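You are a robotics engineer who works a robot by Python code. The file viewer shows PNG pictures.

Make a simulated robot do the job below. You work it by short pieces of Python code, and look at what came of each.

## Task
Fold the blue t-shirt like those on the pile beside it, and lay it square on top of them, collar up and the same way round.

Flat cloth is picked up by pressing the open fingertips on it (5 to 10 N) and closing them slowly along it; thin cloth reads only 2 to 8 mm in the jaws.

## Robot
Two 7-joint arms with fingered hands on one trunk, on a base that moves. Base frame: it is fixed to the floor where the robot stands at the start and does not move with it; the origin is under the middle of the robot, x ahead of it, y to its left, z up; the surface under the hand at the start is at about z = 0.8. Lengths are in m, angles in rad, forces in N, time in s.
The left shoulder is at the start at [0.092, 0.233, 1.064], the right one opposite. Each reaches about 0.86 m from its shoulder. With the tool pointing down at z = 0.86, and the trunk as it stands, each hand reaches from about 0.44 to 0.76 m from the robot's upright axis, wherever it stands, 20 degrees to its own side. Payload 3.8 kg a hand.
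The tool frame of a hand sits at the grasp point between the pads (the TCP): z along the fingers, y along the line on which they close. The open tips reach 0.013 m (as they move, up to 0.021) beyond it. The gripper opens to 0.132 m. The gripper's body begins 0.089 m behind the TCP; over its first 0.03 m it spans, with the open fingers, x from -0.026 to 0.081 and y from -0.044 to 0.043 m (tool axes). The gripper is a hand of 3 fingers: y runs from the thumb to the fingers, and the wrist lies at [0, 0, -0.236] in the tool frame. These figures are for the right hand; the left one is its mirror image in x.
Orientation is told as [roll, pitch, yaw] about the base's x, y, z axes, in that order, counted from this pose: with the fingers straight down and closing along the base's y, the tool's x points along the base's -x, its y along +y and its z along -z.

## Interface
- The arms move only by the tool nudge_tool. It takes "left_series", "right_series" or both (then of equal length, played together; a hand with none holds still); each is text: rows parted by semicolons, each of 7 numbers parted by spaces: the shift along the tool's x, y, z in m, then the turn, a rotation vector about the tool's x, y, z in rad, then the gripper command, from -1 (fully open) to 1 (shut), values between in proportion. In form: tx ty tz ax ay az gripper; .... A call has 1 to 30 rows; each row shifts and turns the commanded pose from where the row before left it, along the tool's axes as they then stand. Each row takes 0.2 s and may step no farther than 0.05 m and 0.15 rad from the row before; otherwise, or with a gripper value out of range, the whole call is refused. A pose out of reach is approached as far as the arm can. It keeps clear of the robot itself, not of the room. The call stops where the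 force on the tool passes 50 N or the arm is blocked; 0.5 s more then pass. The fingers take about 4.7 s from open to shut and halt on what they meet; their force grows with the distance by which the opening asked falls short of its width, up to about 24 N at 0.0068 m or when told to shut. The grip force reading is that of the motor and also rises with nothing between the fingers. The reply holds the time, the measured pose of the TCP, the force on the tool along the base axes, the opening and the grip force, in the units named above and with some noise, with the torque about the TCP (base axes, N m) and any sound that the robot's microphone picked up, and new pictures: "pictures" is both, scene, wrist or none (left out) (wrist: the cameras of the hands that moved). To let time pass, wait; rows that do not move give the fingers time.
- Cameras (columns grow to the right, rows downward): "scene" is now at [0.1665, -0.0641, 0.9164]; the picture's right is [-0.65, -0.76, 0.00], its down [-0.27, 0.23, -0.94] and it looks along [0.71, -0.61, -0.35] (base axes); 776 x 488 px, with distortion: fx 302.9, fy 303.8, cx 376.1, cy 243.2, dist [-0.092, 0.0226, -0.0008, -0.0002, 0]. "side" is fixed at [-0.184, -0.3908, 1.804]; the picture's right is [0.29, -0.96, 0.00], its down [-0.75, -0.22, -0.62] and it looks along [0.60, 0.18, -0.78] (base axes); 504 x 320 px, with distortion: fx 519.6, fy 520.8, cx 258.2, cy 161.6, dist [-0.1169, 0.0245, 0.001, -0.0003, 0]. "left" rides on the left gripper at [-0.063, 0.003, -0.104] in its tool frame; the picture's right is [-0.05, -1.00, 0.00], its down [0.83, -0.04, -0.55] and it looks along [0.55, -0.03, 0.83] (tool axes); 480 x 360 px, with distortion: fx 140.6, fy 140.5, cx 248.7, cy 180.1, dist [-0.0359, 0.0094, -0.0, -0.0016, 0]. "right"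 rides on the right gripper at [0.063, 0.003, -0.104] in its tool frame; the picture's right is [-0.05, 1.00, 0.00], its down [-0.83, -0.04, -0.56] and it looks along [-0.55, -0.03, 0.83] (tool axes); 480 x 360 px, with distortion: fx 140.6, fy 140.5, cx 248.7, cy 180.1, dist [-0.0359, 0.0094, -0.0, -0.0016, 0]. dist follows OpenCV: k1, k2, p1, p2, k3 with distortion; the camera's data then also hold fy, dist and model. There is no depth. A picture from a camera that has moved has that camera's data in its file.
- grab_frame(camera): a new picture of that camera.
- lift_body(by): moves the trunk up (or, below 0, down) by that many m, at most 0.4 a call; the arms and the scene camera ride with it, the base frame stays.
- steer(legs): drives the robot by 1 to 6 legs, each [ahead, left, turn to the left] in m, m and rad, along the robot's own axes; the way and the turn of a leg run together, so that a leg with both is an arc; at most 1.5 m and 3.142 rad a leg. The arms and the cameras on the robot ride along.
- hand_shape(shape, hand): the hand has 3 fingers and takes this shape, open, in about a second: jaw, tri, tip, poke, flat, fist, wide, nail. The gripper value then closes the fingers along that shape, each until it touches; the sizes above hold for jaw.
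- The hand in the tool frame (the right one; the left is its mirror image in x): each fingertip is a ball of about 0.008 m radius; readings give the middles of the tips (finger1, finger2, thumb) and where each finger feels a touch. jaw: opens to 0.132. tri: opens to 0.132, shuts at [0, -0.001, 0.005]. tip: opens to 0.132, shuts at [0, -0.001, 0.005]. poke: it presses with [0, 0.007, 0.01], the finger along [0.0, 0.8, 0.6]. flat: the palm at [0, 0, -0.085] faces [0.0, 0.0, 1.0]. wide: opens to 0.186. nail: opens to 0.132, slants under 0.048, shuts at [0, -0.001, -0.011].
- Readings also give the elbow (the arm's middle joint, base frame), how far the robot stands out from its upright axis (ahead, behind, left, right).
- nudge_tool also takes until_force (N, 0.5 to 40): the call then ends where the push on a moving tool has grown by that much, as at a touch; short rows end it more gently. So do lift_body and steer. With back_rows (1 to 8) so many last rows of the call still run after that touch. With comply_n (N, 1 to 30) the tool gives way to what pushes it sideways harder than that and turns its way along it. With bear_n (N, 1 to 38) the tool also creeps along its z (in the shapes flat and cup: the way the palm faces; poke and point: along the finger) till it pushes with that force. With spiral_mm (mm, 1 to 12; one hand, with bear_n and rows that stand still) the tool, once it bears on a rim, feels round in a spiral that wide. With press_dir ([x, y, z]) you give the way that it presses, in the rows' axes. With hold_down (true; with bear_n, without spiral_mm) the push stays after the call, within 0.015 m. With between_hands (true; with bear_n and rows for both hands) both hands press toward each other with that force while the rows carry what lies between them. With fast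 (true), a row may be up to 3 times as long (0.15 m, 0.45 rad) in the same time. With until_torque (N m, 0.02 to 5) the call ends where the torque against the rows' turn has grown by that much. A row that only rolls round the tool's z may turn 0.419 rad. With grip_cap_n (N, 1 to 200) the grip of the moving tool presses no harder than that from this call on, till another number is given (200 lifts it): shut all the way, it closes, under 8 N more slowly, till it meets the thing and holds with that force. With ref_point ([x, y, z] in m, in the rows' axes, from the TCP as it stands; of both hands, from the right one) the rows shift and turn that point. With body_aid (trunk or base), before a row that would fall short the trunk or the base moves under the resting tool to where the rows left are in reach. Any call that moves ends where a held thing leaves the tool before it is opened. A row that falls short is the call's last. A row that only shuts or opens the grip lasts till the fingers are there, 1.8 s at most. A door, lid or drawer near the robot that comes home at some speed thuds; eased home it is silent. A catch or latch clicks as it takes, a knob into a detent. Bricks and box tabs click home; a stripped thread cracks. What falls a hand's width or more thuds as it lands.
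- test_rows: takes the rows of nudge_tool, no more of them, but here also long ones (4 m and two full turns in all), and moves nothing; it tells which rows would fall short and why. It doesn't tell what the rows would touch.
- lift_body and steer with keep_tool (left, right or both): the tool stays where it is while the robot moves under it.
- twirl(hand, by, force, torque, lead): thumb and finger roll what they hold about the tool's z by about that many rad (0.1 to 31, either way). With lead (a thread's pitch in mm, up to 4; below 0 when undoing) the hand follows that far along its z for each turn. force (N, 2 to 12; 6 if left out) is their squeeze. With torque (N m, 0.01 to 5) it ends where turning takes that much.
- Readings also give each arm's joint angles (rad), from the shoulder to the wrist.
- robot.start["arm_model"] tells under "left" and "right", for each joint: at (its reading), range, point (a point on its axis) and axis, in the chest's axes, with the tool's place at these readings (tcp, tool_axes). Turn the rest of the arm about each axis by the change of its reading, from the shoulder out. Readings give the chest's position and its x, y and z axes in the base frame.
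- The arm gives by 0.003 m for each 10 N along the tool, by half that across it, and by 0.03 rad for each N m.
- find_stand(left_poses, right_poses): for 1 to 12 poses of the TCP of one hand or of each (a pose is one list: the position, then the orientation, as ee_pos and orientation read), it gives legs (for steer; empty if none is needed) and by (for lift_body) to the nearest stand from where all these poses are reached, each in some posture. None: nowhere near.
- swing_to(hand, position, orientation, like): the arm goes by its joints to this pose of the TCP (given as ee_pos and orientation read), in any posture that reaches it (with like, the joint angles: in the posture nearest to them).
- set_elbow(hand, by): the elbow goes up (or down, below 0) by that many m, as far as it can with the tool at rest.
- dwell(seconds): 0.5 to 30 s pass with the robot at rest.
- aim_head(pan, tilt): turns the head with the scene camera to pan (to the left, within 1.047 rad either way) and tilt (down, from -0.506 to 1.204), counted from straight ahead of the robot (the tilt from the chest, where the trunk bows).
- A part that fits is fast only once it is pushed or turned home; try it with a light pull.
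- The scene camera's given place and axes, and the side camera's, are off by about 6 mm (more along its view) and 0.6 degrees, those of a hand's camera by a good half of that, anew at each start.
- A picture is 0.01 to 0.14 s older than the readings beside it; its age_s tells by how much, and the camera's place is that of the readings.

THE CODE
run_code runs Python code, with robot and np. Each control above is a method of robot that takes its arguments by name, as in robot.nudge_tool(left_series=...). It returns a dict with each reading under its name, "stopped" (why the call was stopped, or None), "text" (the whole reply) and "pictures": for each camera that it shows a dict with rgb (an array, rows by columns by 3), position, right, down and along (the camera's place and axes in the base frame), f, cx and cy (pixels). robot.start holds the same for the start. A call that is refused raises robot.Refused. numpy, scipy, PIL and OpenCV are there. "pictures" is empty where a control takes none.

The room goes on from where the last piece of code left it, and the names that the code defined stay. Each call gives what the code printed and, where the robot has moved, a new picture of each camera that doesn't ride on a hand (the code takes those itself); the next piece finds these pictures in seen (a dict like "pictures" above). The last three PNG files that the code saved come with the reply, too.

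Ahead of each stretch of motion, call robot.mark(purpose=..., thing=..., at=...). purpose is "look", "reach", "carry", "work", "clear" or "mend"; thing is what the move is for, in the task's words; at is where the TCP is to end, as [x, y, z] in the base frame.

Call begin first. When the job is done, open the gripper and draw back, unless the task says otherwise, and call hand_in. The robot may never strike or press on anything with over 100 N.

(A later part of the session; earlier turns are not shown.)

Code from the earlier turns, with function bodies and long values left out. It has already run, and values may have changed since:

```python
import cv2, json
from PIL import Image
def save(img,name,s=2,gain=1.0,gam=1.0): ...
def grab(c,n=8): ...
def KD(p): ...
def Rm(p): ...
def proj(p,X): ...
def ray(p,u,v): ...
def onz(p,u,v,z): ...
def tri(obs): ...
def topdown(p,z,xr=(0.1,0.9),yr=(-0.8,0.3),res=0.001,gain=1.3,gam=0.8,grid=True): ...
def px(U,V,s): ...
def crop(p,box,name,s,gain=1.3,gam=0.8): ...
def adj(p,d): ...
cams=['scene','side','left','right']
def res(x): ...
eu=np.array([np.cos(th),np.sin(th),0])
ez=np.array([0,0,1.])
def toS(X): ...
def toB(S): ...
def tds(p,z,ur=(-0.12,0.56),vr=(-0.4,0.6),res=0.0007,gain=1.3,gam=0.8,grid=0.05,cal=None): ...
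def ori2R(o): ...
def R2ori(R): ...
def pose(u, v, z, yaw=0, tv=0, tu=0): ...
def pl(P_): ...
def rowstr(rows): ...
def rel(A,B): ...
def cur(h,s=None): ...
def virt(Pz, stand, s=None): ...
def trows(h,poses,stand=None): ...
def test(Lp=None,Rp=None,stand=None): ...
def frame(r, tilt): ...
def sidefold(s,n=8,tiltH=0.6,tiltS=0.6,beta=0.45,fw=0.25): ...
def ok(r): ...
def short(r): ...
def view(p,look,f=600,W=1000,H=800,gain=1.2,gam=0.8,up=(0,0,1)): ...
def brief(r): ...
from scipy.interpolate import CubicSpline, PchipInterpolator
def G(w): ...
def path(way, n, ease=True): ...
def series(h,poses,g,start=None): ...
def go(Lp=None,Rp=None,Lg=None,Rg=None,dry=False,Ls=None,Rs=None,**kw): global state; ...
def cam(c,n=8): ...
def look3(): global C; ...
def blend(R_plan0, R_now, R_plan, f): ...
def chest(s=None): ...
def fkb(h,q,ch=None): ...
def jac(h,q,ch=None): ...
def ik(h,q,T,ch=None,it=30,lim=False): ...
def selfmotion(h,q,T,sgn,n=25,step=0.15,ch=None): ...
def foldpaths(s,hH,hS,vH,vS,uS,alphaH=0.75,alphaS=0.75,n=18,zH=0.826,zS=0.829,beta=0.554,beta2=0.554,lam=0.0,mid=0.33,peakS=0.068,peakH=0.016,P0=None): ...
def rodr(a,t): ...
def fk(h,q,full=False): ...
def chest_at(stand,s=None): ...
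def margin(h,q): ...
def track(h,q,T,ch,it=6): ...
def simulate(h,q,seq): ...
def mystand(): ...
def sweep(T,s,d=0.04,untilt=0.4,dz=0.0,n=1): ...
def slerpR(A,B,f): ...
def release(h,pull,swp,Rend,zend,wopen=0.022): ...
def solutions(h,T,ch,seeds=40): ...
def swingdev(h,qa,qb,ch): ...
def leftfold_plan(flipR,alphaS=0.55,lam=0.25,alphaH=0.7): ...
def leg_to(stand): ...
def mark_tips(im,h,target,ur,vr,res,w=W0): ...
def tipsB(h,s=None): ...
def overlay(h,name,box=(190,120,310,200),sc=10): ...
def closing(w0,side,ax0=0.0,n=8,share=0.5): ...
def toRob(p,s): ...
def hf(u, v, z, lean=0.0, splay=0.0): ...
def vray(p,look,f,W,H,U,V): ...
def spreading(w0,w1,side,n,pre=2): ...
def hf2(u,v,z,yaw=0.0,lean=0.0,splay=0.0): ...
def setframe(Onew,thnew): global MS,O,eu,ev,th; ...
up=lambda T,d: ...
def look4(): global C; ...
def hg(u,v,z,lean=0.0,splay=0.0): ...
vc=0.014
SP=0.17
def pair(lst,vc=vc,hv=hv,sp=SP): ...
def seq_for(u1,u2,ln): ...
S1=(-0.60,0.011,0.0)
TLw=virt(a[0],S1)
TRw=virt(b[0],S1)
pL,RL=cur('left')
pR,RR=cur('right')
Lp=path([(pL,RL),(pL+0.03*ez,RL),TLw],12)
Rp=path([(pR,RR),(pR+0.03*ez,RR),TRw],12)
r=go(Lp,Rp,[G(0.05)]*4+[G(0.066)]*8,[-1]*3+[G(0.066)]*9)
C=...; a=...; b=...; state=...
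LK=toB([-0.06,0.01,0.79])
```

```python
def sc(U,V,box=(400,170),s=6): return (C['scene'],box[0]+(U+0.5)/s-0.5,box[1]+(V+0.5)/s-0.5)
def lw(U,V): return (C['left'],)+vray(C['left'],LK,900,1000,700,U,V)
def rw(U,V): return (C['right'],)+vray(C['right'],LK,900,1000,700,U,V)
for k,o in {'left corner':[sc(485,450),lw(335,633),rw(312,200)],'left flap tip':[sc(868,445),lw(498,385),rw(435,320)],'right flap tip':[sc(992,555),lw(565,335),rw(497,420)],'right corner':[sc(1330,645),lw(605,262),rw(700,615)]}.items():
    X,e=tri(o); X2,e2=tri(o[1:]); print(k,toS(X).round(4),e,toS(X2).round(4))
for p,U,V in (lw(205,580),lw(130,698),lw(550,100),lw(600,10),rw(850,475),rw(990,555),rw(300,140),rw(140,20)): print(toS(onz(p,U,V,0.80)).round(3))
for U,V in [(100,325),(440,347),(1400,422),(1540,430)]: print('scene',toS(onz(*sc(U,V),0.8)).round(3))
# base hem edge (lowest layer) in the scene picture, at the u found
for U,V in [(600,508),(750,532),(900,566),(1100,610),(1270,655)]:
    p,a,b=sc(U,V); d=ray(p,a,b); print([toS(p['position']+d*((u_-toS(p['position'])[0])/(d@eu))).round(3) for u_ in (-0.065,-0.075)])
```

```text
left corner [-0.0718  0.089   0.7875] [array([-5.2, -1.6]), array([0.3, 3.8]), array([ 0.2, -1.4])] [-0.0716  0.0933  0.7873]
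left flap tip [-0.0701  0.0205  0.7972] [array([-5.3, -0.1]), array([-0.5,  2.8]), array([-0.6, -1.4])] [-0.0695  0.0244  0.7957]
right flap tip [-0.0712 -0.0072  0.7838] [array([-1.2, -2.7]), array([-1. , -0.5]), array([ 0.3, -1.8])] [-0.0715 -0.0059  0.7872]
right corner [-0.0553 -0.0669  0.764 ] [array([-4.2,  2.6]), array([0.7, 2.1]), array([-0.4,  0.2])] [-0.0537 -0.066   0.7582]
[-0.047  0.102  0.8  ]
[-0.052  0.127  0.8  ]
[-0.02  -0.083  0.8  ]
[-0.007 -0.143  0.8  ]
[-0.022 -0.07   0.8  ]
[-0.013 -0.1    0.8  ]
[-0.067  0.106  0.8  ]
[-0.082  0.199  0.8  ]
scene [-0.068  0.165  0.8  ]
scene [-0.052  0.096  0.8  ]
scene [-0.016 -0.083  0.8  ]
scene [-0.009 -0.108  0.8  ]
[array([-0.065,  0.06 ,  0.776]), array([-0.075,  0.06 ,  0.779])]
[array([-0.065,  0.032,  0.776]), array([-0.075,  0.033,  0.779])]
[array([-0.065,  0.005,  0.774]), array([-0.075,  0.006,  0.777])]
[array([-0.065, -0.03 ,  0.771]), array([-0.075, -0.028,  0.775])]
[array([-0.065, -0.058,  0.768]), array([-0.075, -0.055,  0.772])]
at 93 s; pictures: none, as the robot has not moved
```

```python
def byF(u,v,z,w,lean,sp):
    _,R_=hg(0,0,0,lean,sp)
    return toB([u,v,z])-R_@np.array([0,w/2+0.008,0.005]),R_
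LN=0.92; WO=0.10
Lp=path([cur('left'),byF(-0.125,0.059,0.81,WO,0.8,SP),byF(-0.105,0.059,0.762,WO,LN,SP),byF(-0.058,0.059,0.756,WO,LN,SP)],14)
Rp=path([cur('right'),byF(-0.12,-0.035,0.805,WO,0.8,-SP),byF(-0.095,-0.035,0.751,WO,LN,-SP),byF(-0.046,-0.035,0.745,WO,LN,-SP)],14)
for T in Rp[::2]+Rp[-1:]: print(toS(T[0]+T[1]@np.array([0,0.058,0.005])).round(3),toS(T[0]+T[1]@np.array([0,-0.059,0.004])).round(3))
robot.mark(purpose='reach',thing='blue t-shirt, hem',at=[float(x) for x in Lp[-1][0]])
r=go(Lp,Rp,G(WO),G(WO),until_force=None) if False else go(Lp,Rp,G(WO),G(WO))
print(state['left_joint angles'],state['right_joint angles'])
def look5():
    global C
    C={c:cam(c) for c in cams}
    Image.fromarray(view(C['left'],LK,f=450,W=1000,H=750,gain=1.5)).save('a.png')
    Image.fromarray(view(C['right'],LK,f=450,W=1000,H=750,gain=1.3)).save('b.png')
    crop(C['scene'],(400,120,720,360),'c.png',4.5,2.4)
look5()
```

```text
[-0.136 -0.033  0.854] [-0.039 -0.034  0.918]
[-0.132 -0.034  0.838] [-0.04  -0.035  0.91 ]
[-0.124 -0.035  0.816] [-0.039 -0.035  0.897]
[-0.115 -0.035  0.789] [-0.037 -0.035  0.876]
[-0.103 -0.035  0.759] [-0.03  -0.035  0.85 ]
[-0.084 -0.035  0.748] [-0.014 -0.035  0.842]
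[-0.057 -0.035  0.745] [ 0.013 -0.035  0.839]
[-0.046 -0.035  0.745] [ 0.024 -0.035  0.839]
left S [-0.0269  0.0598  0.8045] z-axis [ 0.78 -0.17 -0.6 ] y-axis [-0.61  0.   -0.8 ] F [ 0.3  0.1 -0.4] w 0.0972 gf 0.0
right S [-0.015  -0.0359  0.7941] z-axis [ 0.78  0.17 -0.6 ] y-axis [-0.61 -0.   -0.79] F [-0.2  0.8 -1. ] w 0.098 gf 0.1
t 96.1 stopped None stand [-0.611  0.009] -0.004 chest [-0.2397, -0.0269, 1.0508]
[1.84, 0.955, -1.557, 2.147, -2.765, 1.3, 1.834] [1.815, 0.918, -1.541, 2.075, -2.775, 1.258, 1.805]
at 96 s; pictures: scene, side, a.png, b.png, c.png
```

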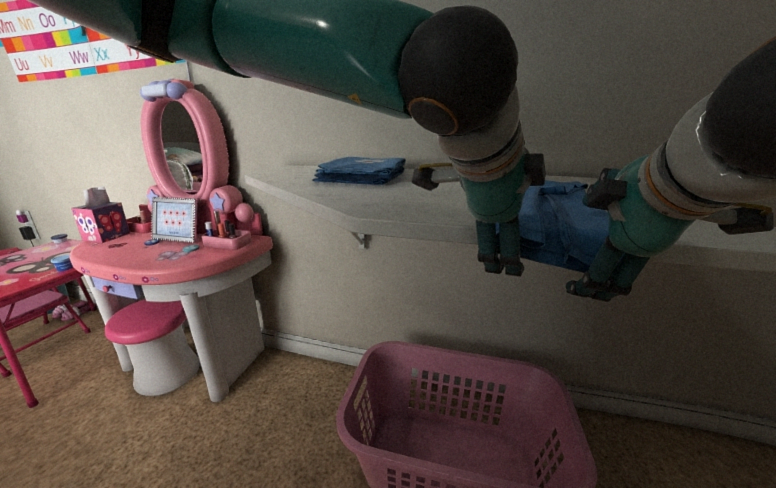

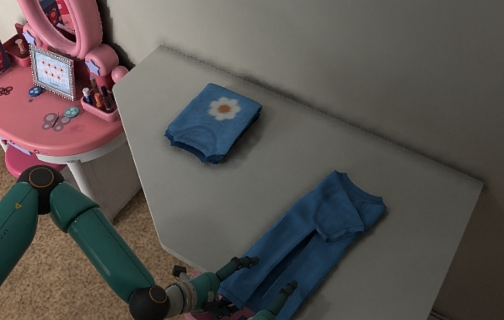

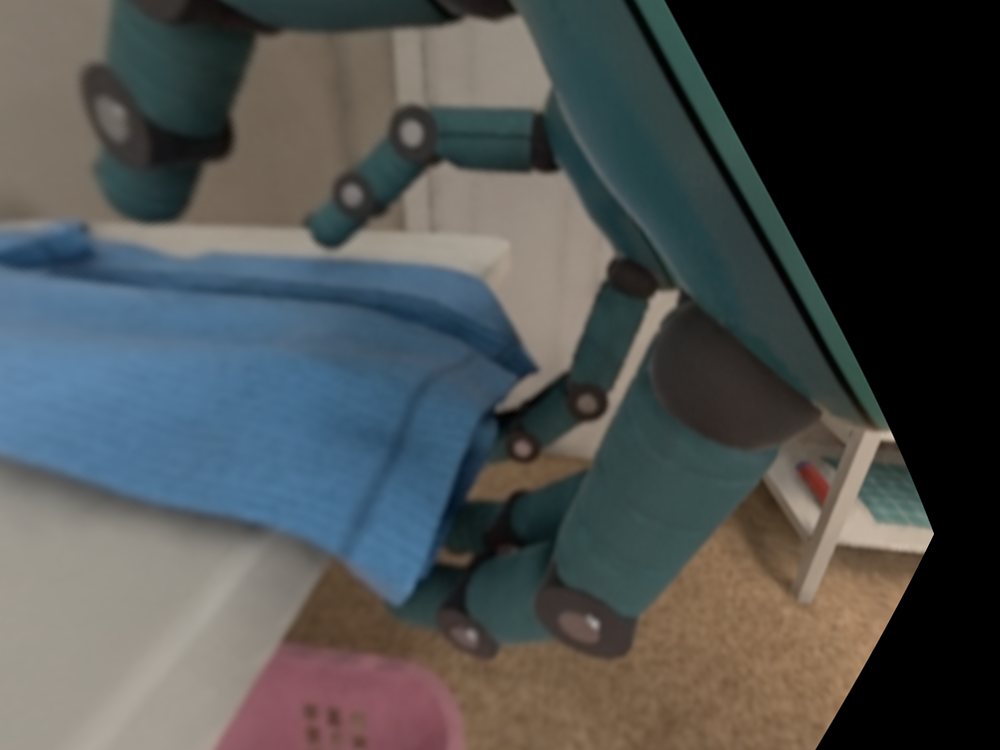

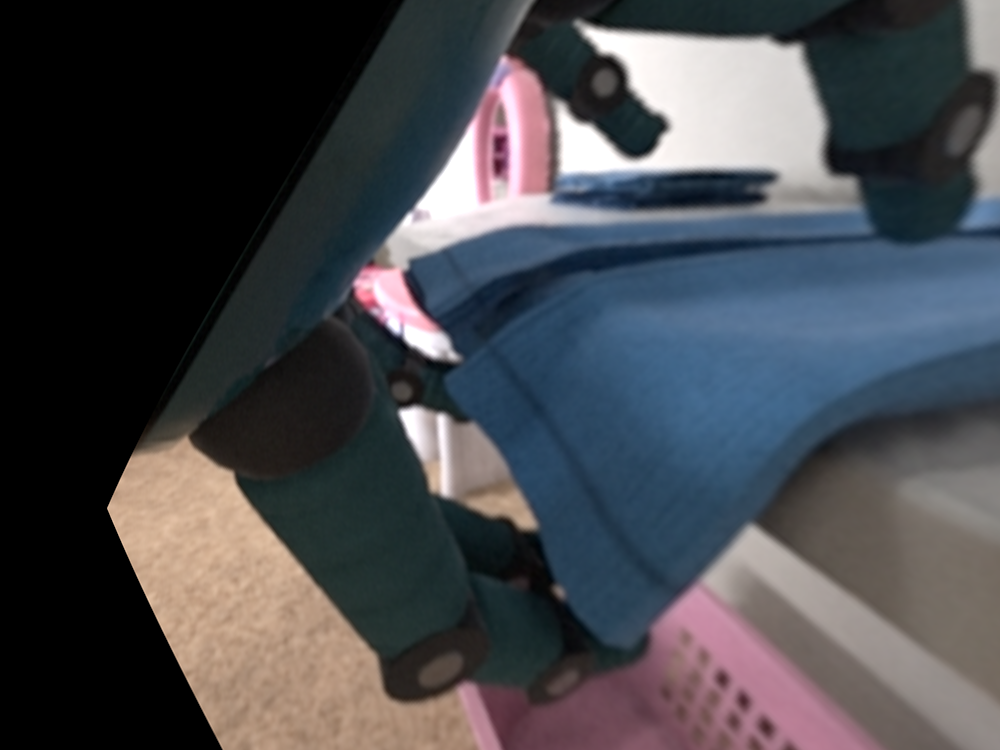

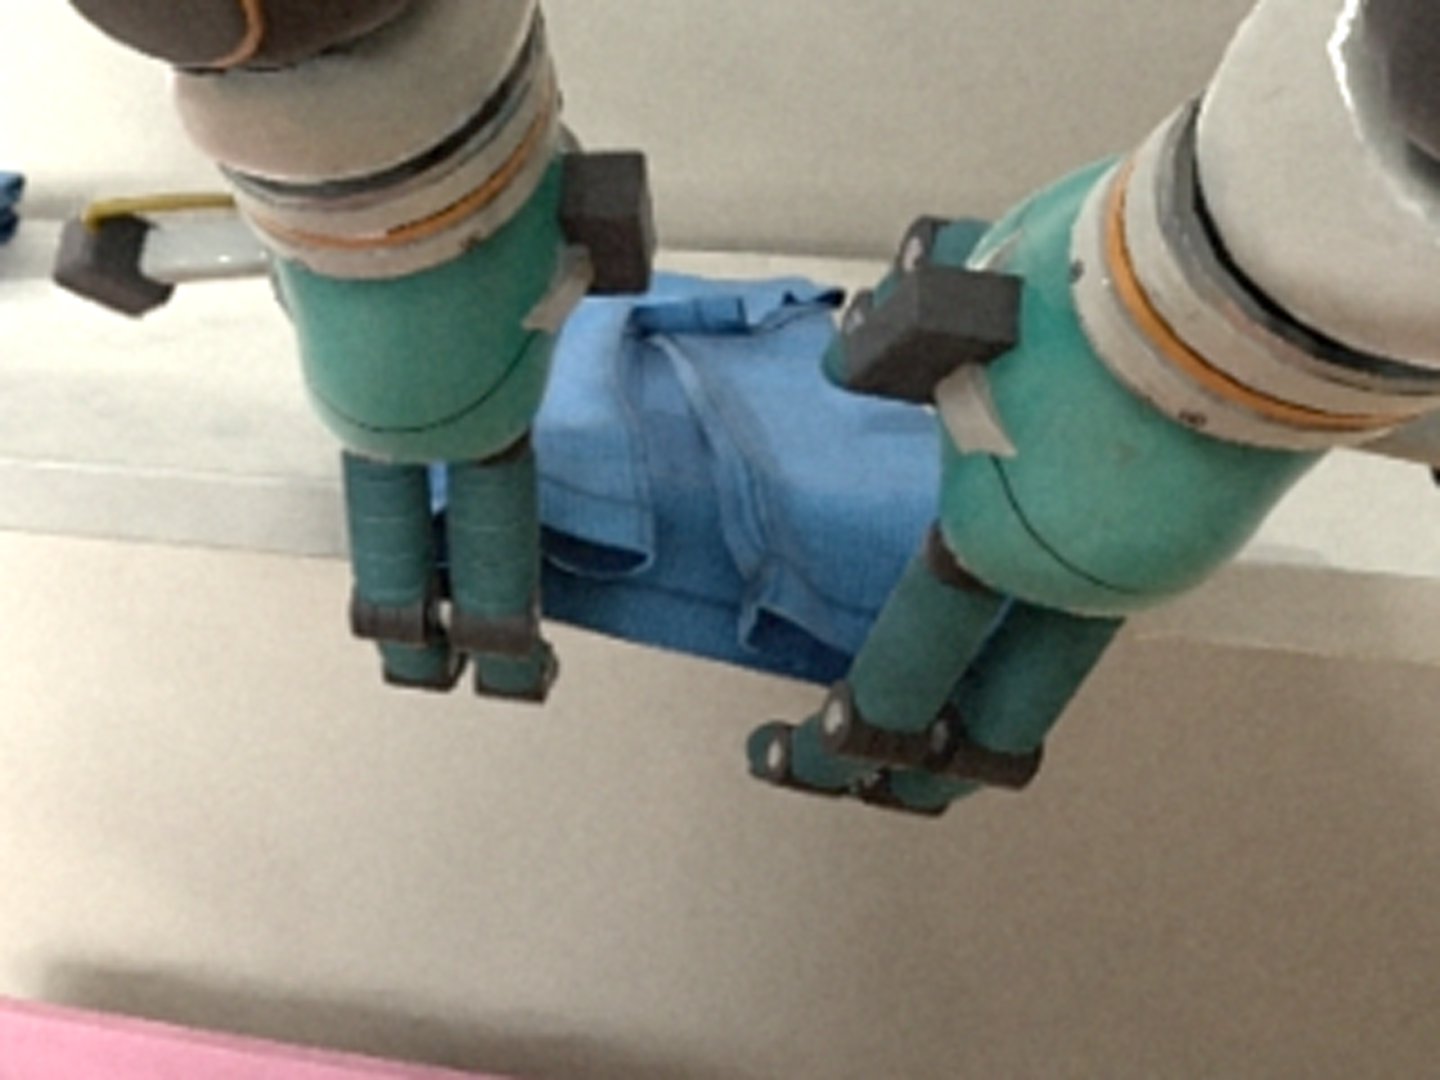

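```python
def Fpath(keys,v,sp,n):
    keys=np.array(keys); t=np.linspace(0,1,len(keys)); x=PchipInterpolator(t,keys)(np.arange(1,n+1)/n)
    return [byF(u,v,z,w,l,sp) for u,z,w,l in x],[G(w) for u,z,w,l in x]
Lp,Lg=Fpath([(-0.058,0.756,0.10,LN),(-0.061,0.774,0.084,LN),(-0.062,0.792,0.068,LN),(-0.056,0.808,0.052,LN)],0.059,SP,10)
Rp,Rg=Fpath([(-0.046,0.745,0.10,LN),(-0.052,0.766,0.084,LN),(-0.058,0.788,0.068,LN),(-0.055,0.808,0.052,LN)],-0.035,-SP,10)
r=go(Lp,Rp,Lg,Rg)
LK=toB([-0.055,0.01,0.815]); look5()
```

```text
left S [-0.0391  0.0593  0.8385] z-axis [ 0.78 -0.16 -0.6 ] y-axis [-0.61 -0.   -0.79] F [ 0.3  0.  -0.6] w 0.0484 gf 0.1
right S [-0.0383 -0.0357  0.8379] z-axis [ 0.79  0.16 -0.6 ] y-axis [-0.6 -0.  -0.8] F [-0.4  1.1 -1. ] w 0.0474 gf 0.1
t 98.6 stopped None stand [-0.611  0.009] -0.004 chest [-0.2397, -0.0269, 1.0516]
at 99 s; pictures: scene, side, a.png, b.png, c.png
```

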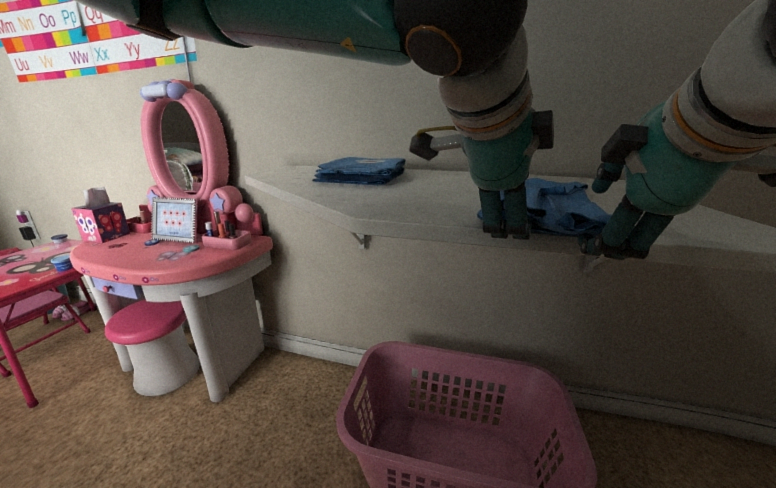

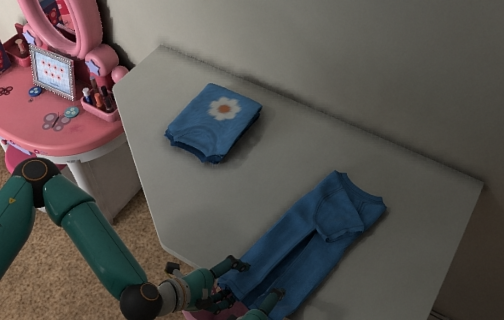

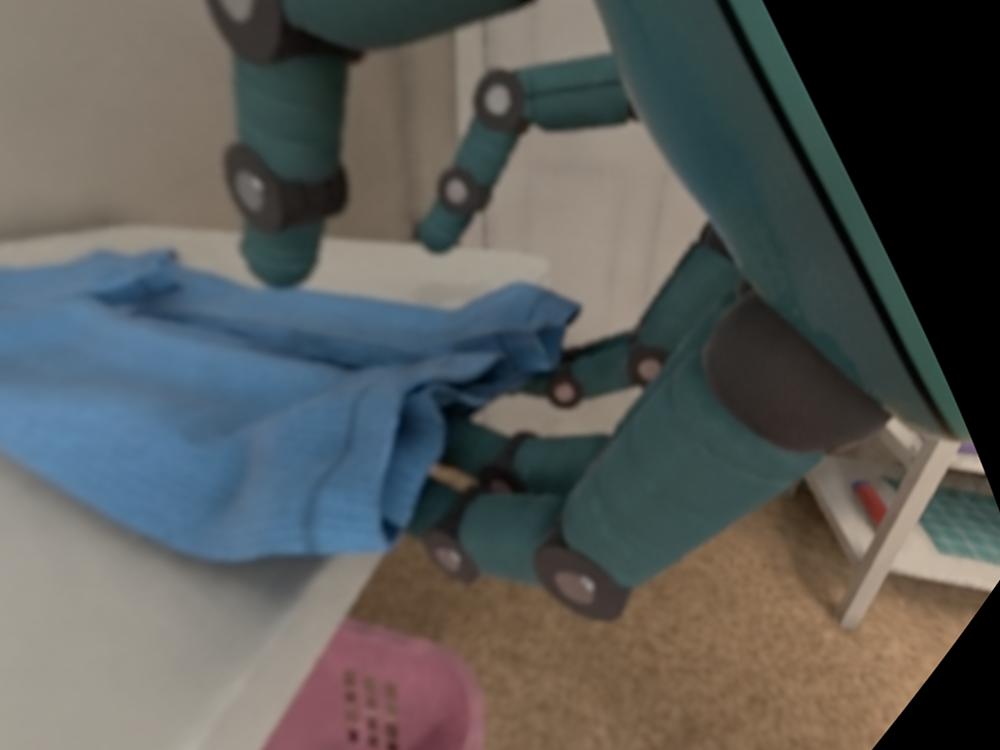

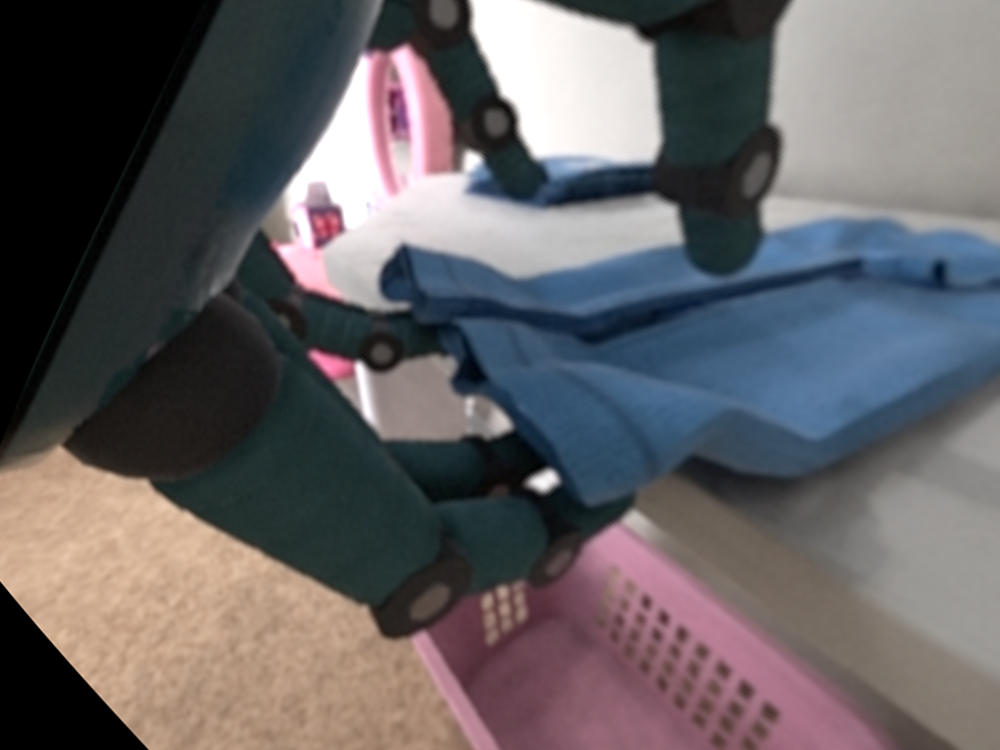

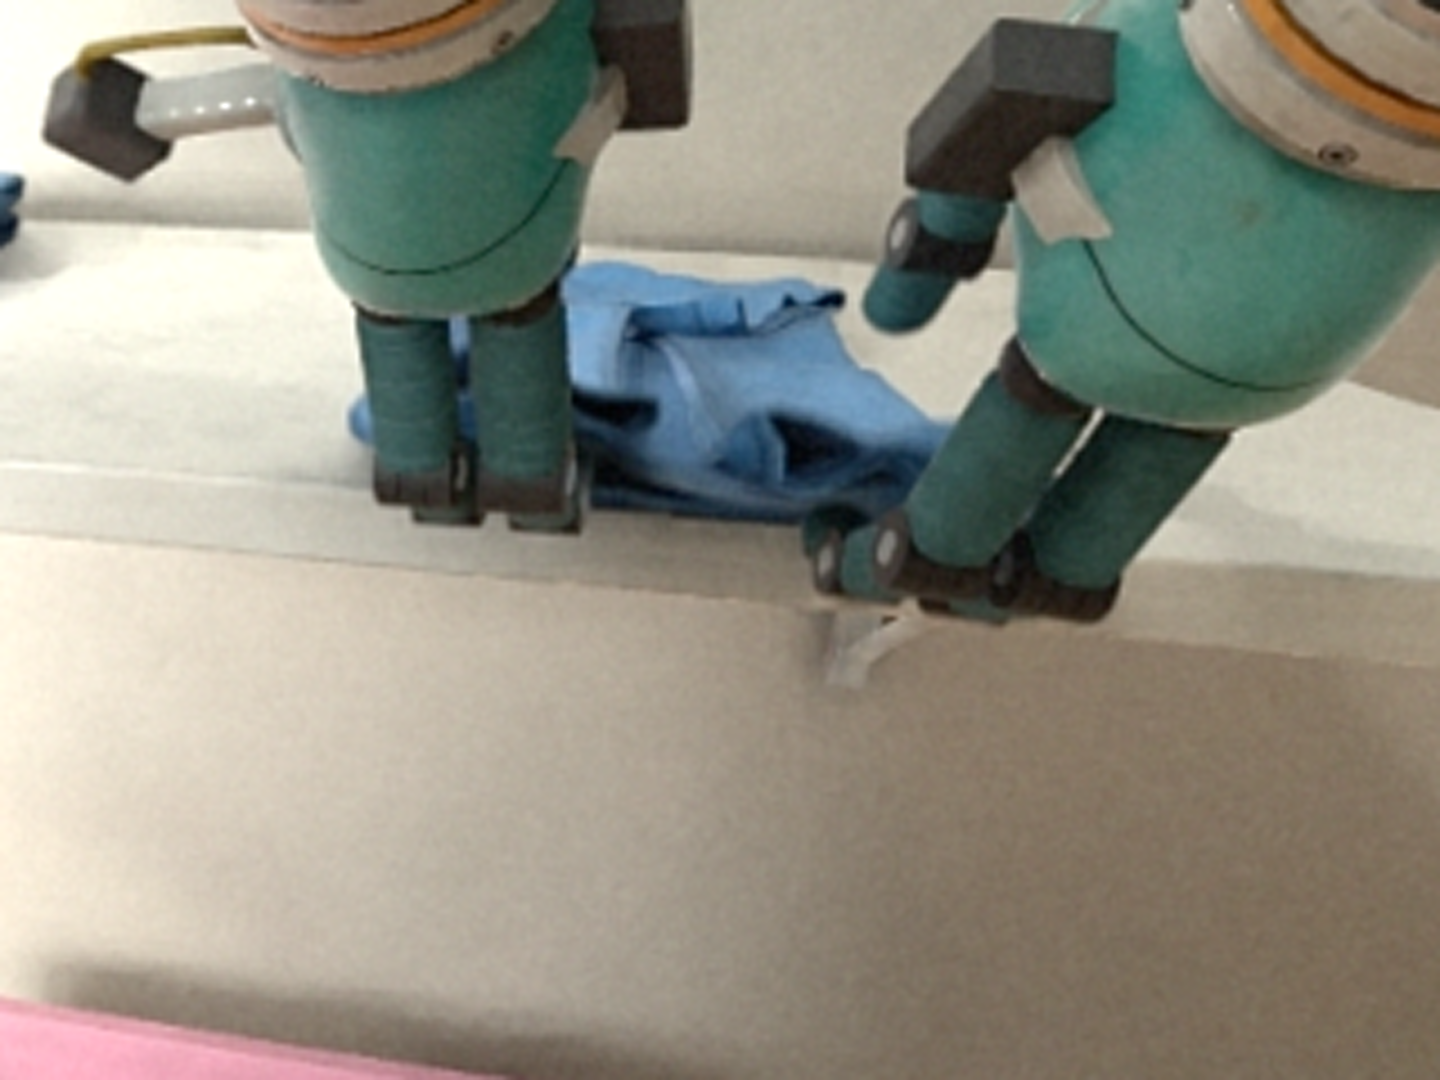

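```python
C={c:cam(c,24) for c in cams}
fl=tipsB('left')[:2].mean(0); fr=tipsB('right')[:2].mean(0); print(toS(fl),toS(fr))
def viewm(p,look,f,gain,marks=()):
    im=view(p,look,f=f,W=800,H=600,gain=gain)
    a=np.array(look)-p['position']; a/=np.linalg.norm(a); r=np.cross(a,ez); r/=np.linalg.norm(r); d=np.cross(a,r)
    for X in marks:
        x=X-p['position']; cv2.circle(im,(int(400+f*(x@r)/(x@a)),int(300+f*(x@d)/(x@a))),int(f*0.008/np.linalg.norm(x)),(255,0,0),1)
    return im
T=np.r_[tipsB('left'),tipsB('right')]
Image.fromarray(np.hstack([viewm(C['left'],fl,900,1.9,T),viewm(C['right'],fr,900,1.7,T)])).save('a.png')
Image.fromarray(np.hstack([viewm(C['right'],fl,1400,1.7,T),viewm(C['left'],fr,1400,1.9,T)])).save('b.png')
crop(C['scene'],(470,185,630,255),'c.png',9,3.2)
```

```text
[-0.05452711  0.0582789   0.81004557] [-0.05333697 -0.03513008  0.81016264]
at 99 s; pictures: a.png, b.png, c.png
```

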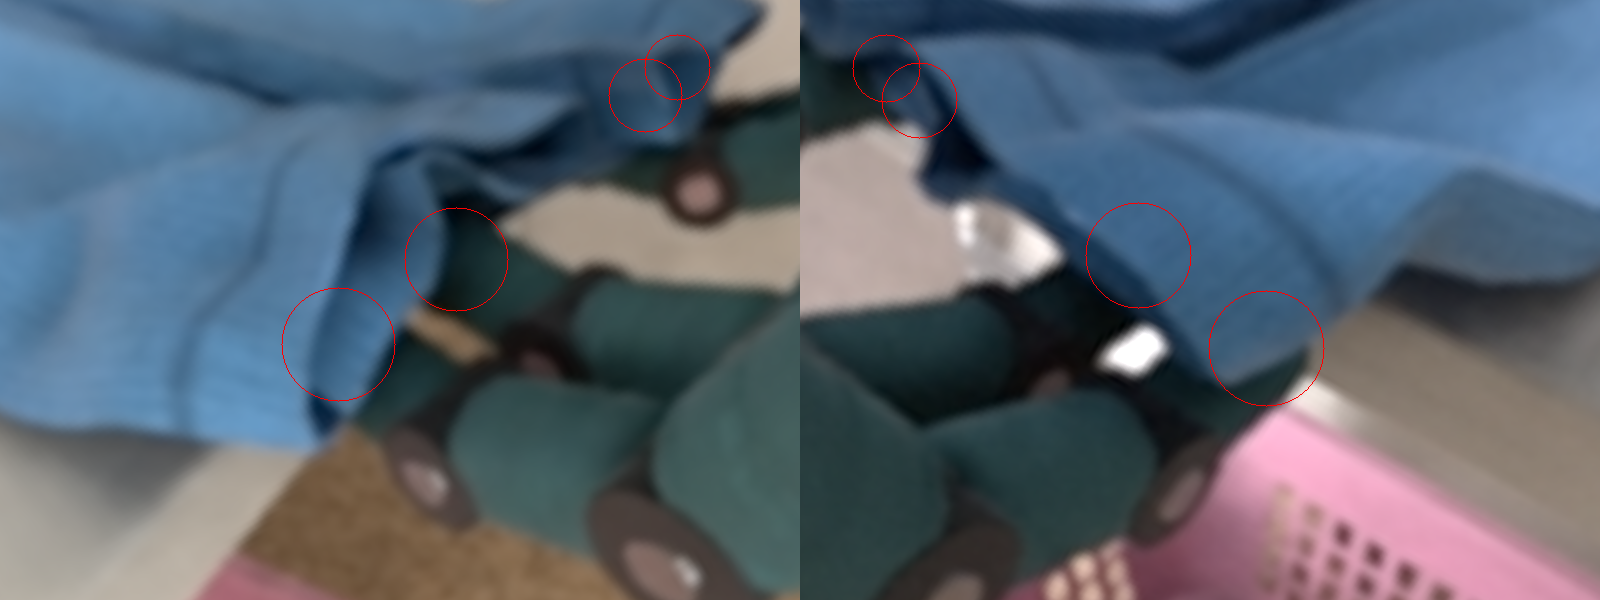

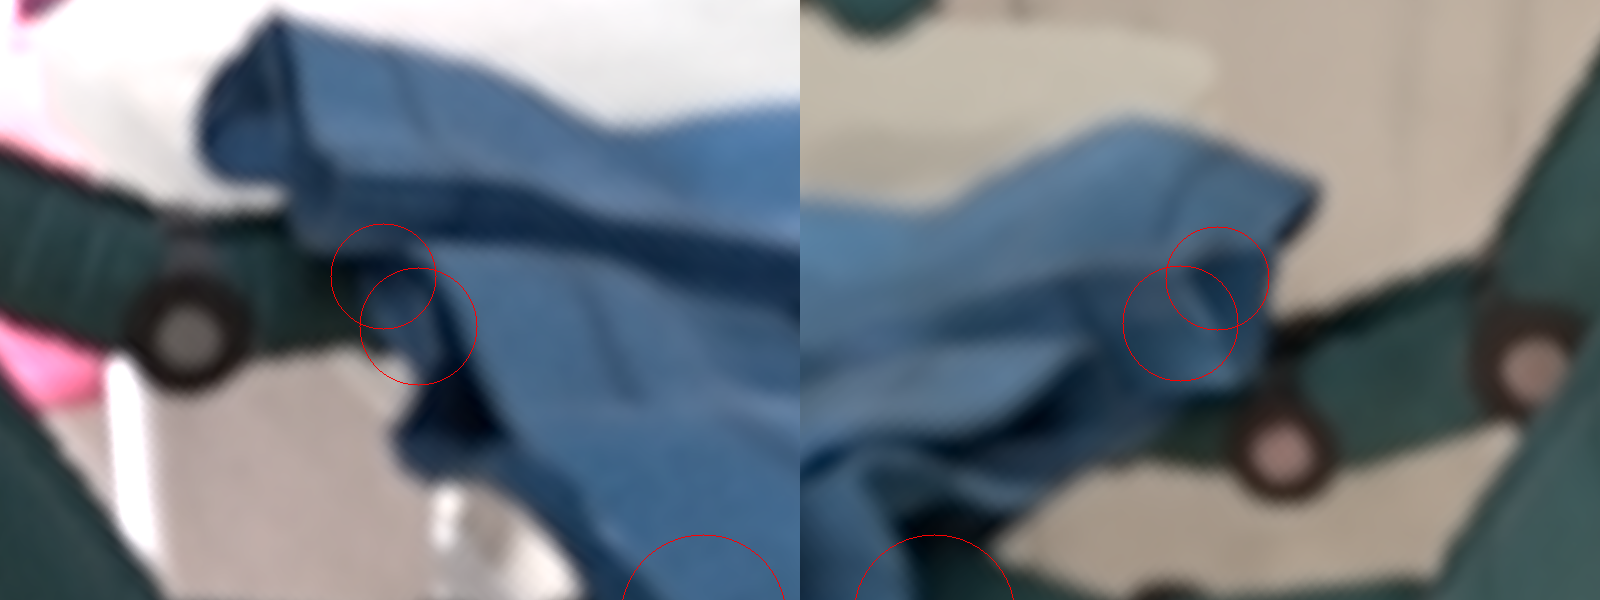

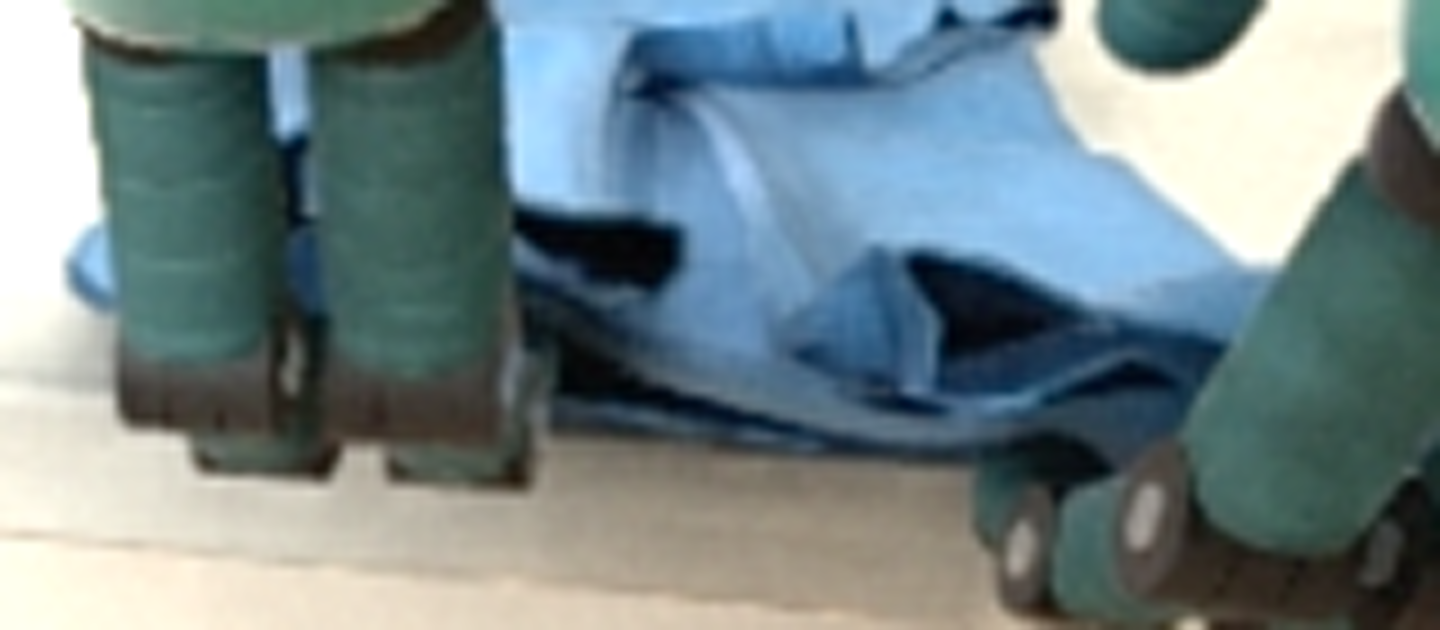

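```python
Lp,Lg=Fpath([(-0.055,0.810,0.05,LN),(-0.068,0.795,0.068,LN),(-0.068,0.774,0.085,LN),(-0.058,0.753,0.10,LN)],0.059,SP,10)
Rp,Rg=Fpath([(-0.054,0.810,0.05,LN),(-0.066,0.792,0.068,LN),(-0.062,0.767,0.085,LN),(-0.046,0.743,0.10,LN)],-0.035,-SP,10)
robot.mark(purpose='mend',thing='blue t-shirt, hem: take it deeper',at=[float(x) for x in Lp[-1][0]])
r=go(Lp,Rp,Lg,Rg)
C={c:cam(c,24) for c in cams}
T=np.r_[tipsB('left'),tipsB('right')]
fl=toB([-0.06,0.06,0.775]); fr=toB([-0.048,-0.035,0.765])
Image.fromarray(np.hstack([viewm(C['left'],fl,800,1.9,T),viewm(C['right'],fr,800,1.7,T)])).save('a.png')
Image.fromarray(np.hstack([viewm(C['right'],fl,1200,1.7,T),viewm(C['left'],fr,1200,1.9,T)])).save('b.png')
crop(C['scene'],(470,205,640,310),'c.png',8,3.0)
```

```text
left S [-0.0266  0.0599  0.8022] z-axis [ 0.78 -0.18 -0.59] y-axis [-0.6 -0.  -0.8] F [ 0.1  0.2 -0.2] w 0.099 gf 0.1
right S [-0.0148 -0.0352  0.7923] z-axis [ 0.79  0.17 -0.59] y-axis [-0.6   0.01 -0.8 ] F [-0.1  0.9 -0.7] w 0.0988 gf 0.0
t 101.5 stopped None stand [-0.611  0.009] -0.004 chest [-0.2397, -0.0272, 1.0509]
at 102 s; pictures: scene, side, a.png, b.png, c.png
```

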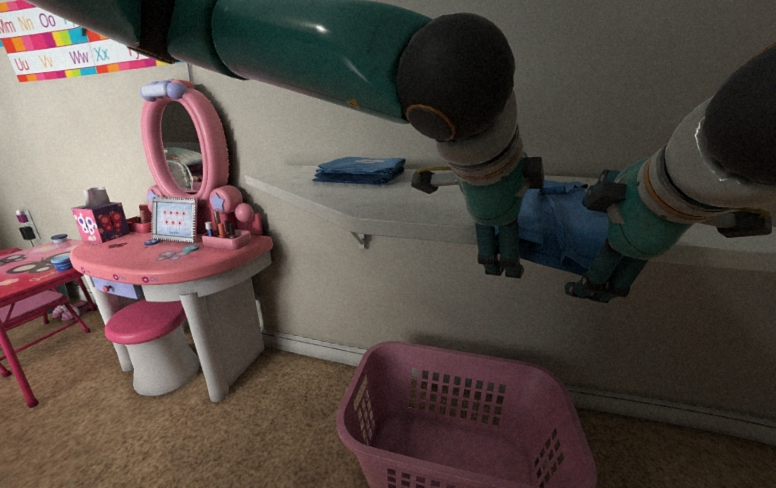

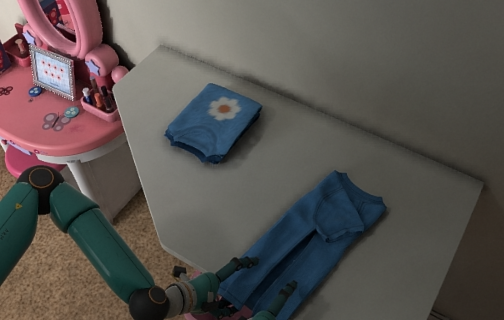

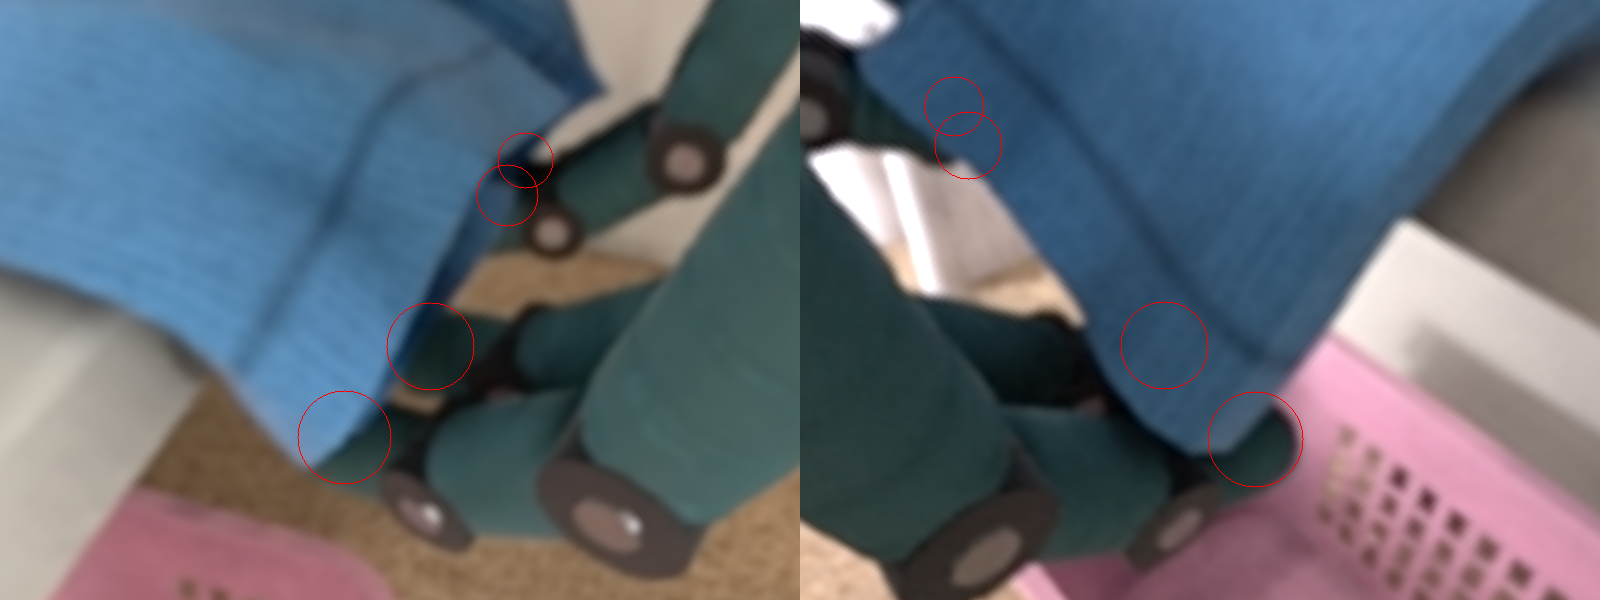

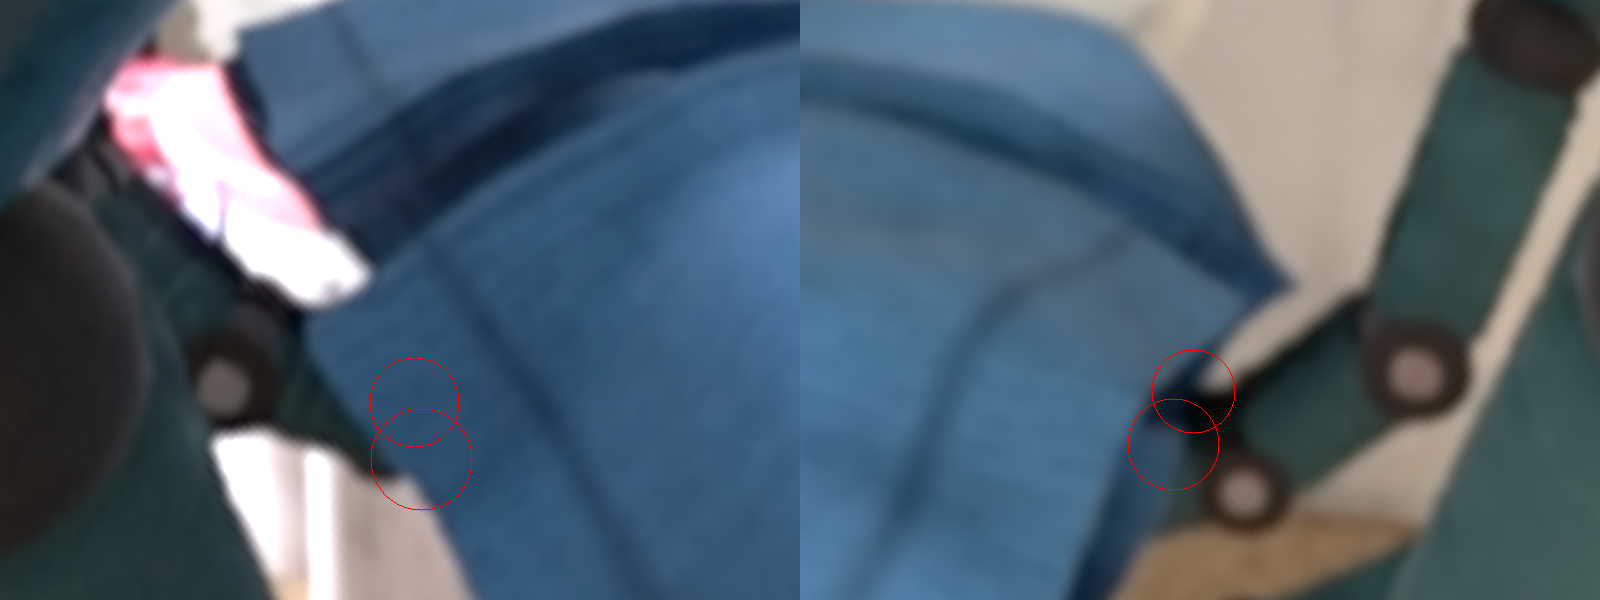

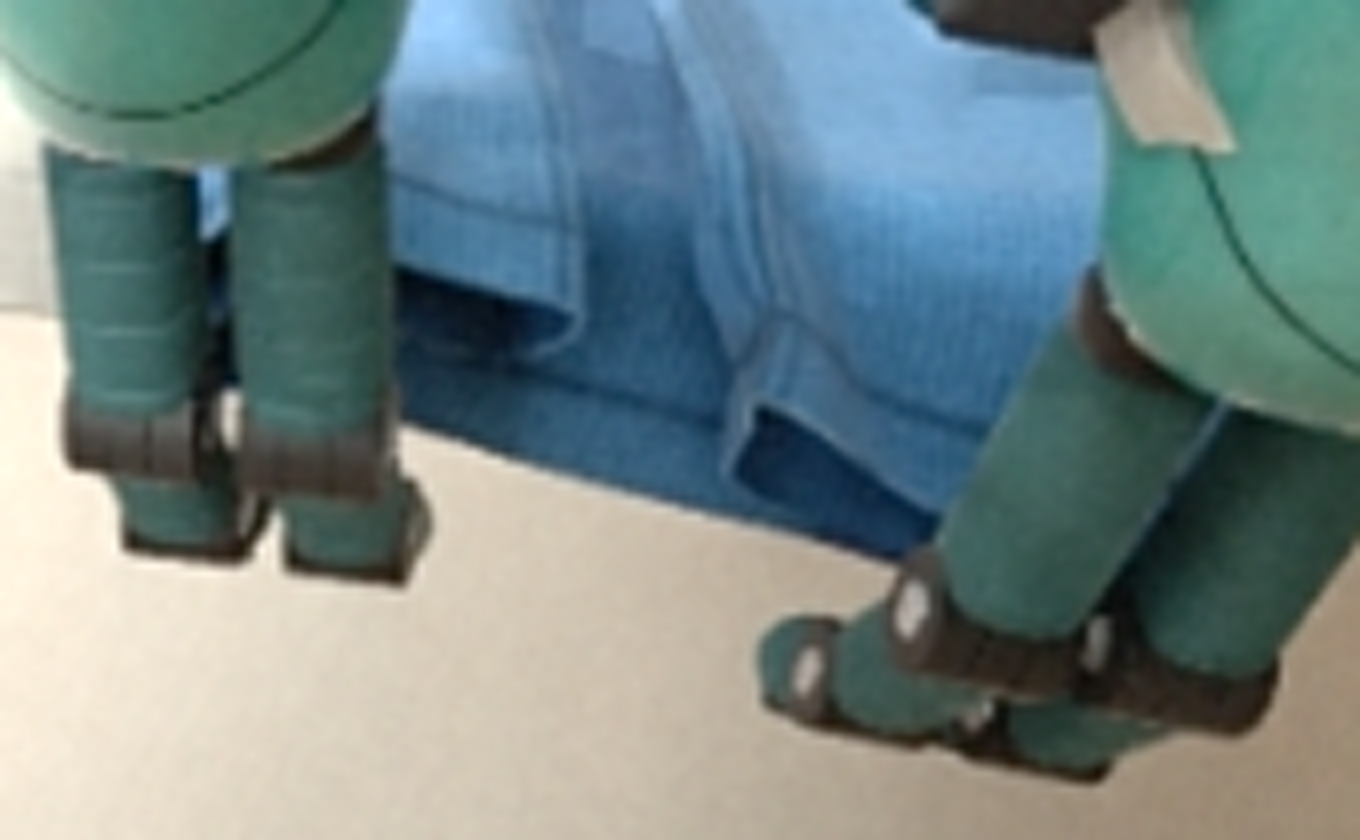

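```python
Lp,Lg=Fpath([(-0.058,0.753,0.10,LN),(-0.046,0.753,0.10,LN),(-0.039,0.757,0.10,LN),(-0.046,0.765,0.094,LN),(-0.054,0.776,0.082,LN),(-0.056,0.790,0.068,LN),(-0.054,0.803,0.052,LN)],0.059,SP,15)
Rp,Rg=Fpath([(-0.046,0.743,0.10,LN),(-0.033,0.741,0.10,LN),(-0.026,0.745,0.10,LN),(-0.035,0.755,0.094,LN),(-0.045,0.770,0.082,LN),(-0.052,0.787,0.068,LN),(-0.053,0.803,0.052,LN)],-0.035,-SP,15)
r=go(Lp,Rp,Lg,Rg)
C={c:cam(c,24) for c in cams}
T=np.r_[tipsB('left'),tipsB('right')]
fl=tipsB('left')[:2].mean(0); fr=tipsB('right')[:2].mean(0); print(toS(fl),toS(fr))
Image.fromarray(np.hstack([viewm(C['left'],fl,700,1.9,T),viewm(C['right'],fr,700,1.7,T)])).save('a.png')
Image.fromarray(np.hstack([viewm(C['right'],fl,1200,1.7,T),viewm(C['left'],fr,1200,1.9,T)])).save('b.png')
crop(C['scene'],(470,185,630,265),'c.png',9,3.2)
```

```text
left S [-0.0372  0.0597  0.833 ] z-axis [ 0.78 -0.16 -0.6 ] y-axis [-0.61 -0.   -0.79] F [ 0.3  0.  -0.4] w 0.0512 gf 0.1
right S [-0.036  -0.0361  0.8327] z-axis [ 0.78  0.17 -0.6 ] y-axis [-0.61 -0.   -0.79] F [-0.2  0.8 -1. ] w 0.0512 gf 0.0
t 105.4 stopped None stand [-0.611  0.009] -0.004 chest [-0.2395, -0.027, 1.0498]
[-0.05398518  0.05878497  0.8038473 ] [-0.0521895  -0.03583166  0.803737  ]
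at 106 s; pictures: scene, side, a.png, b.png, c.png
```

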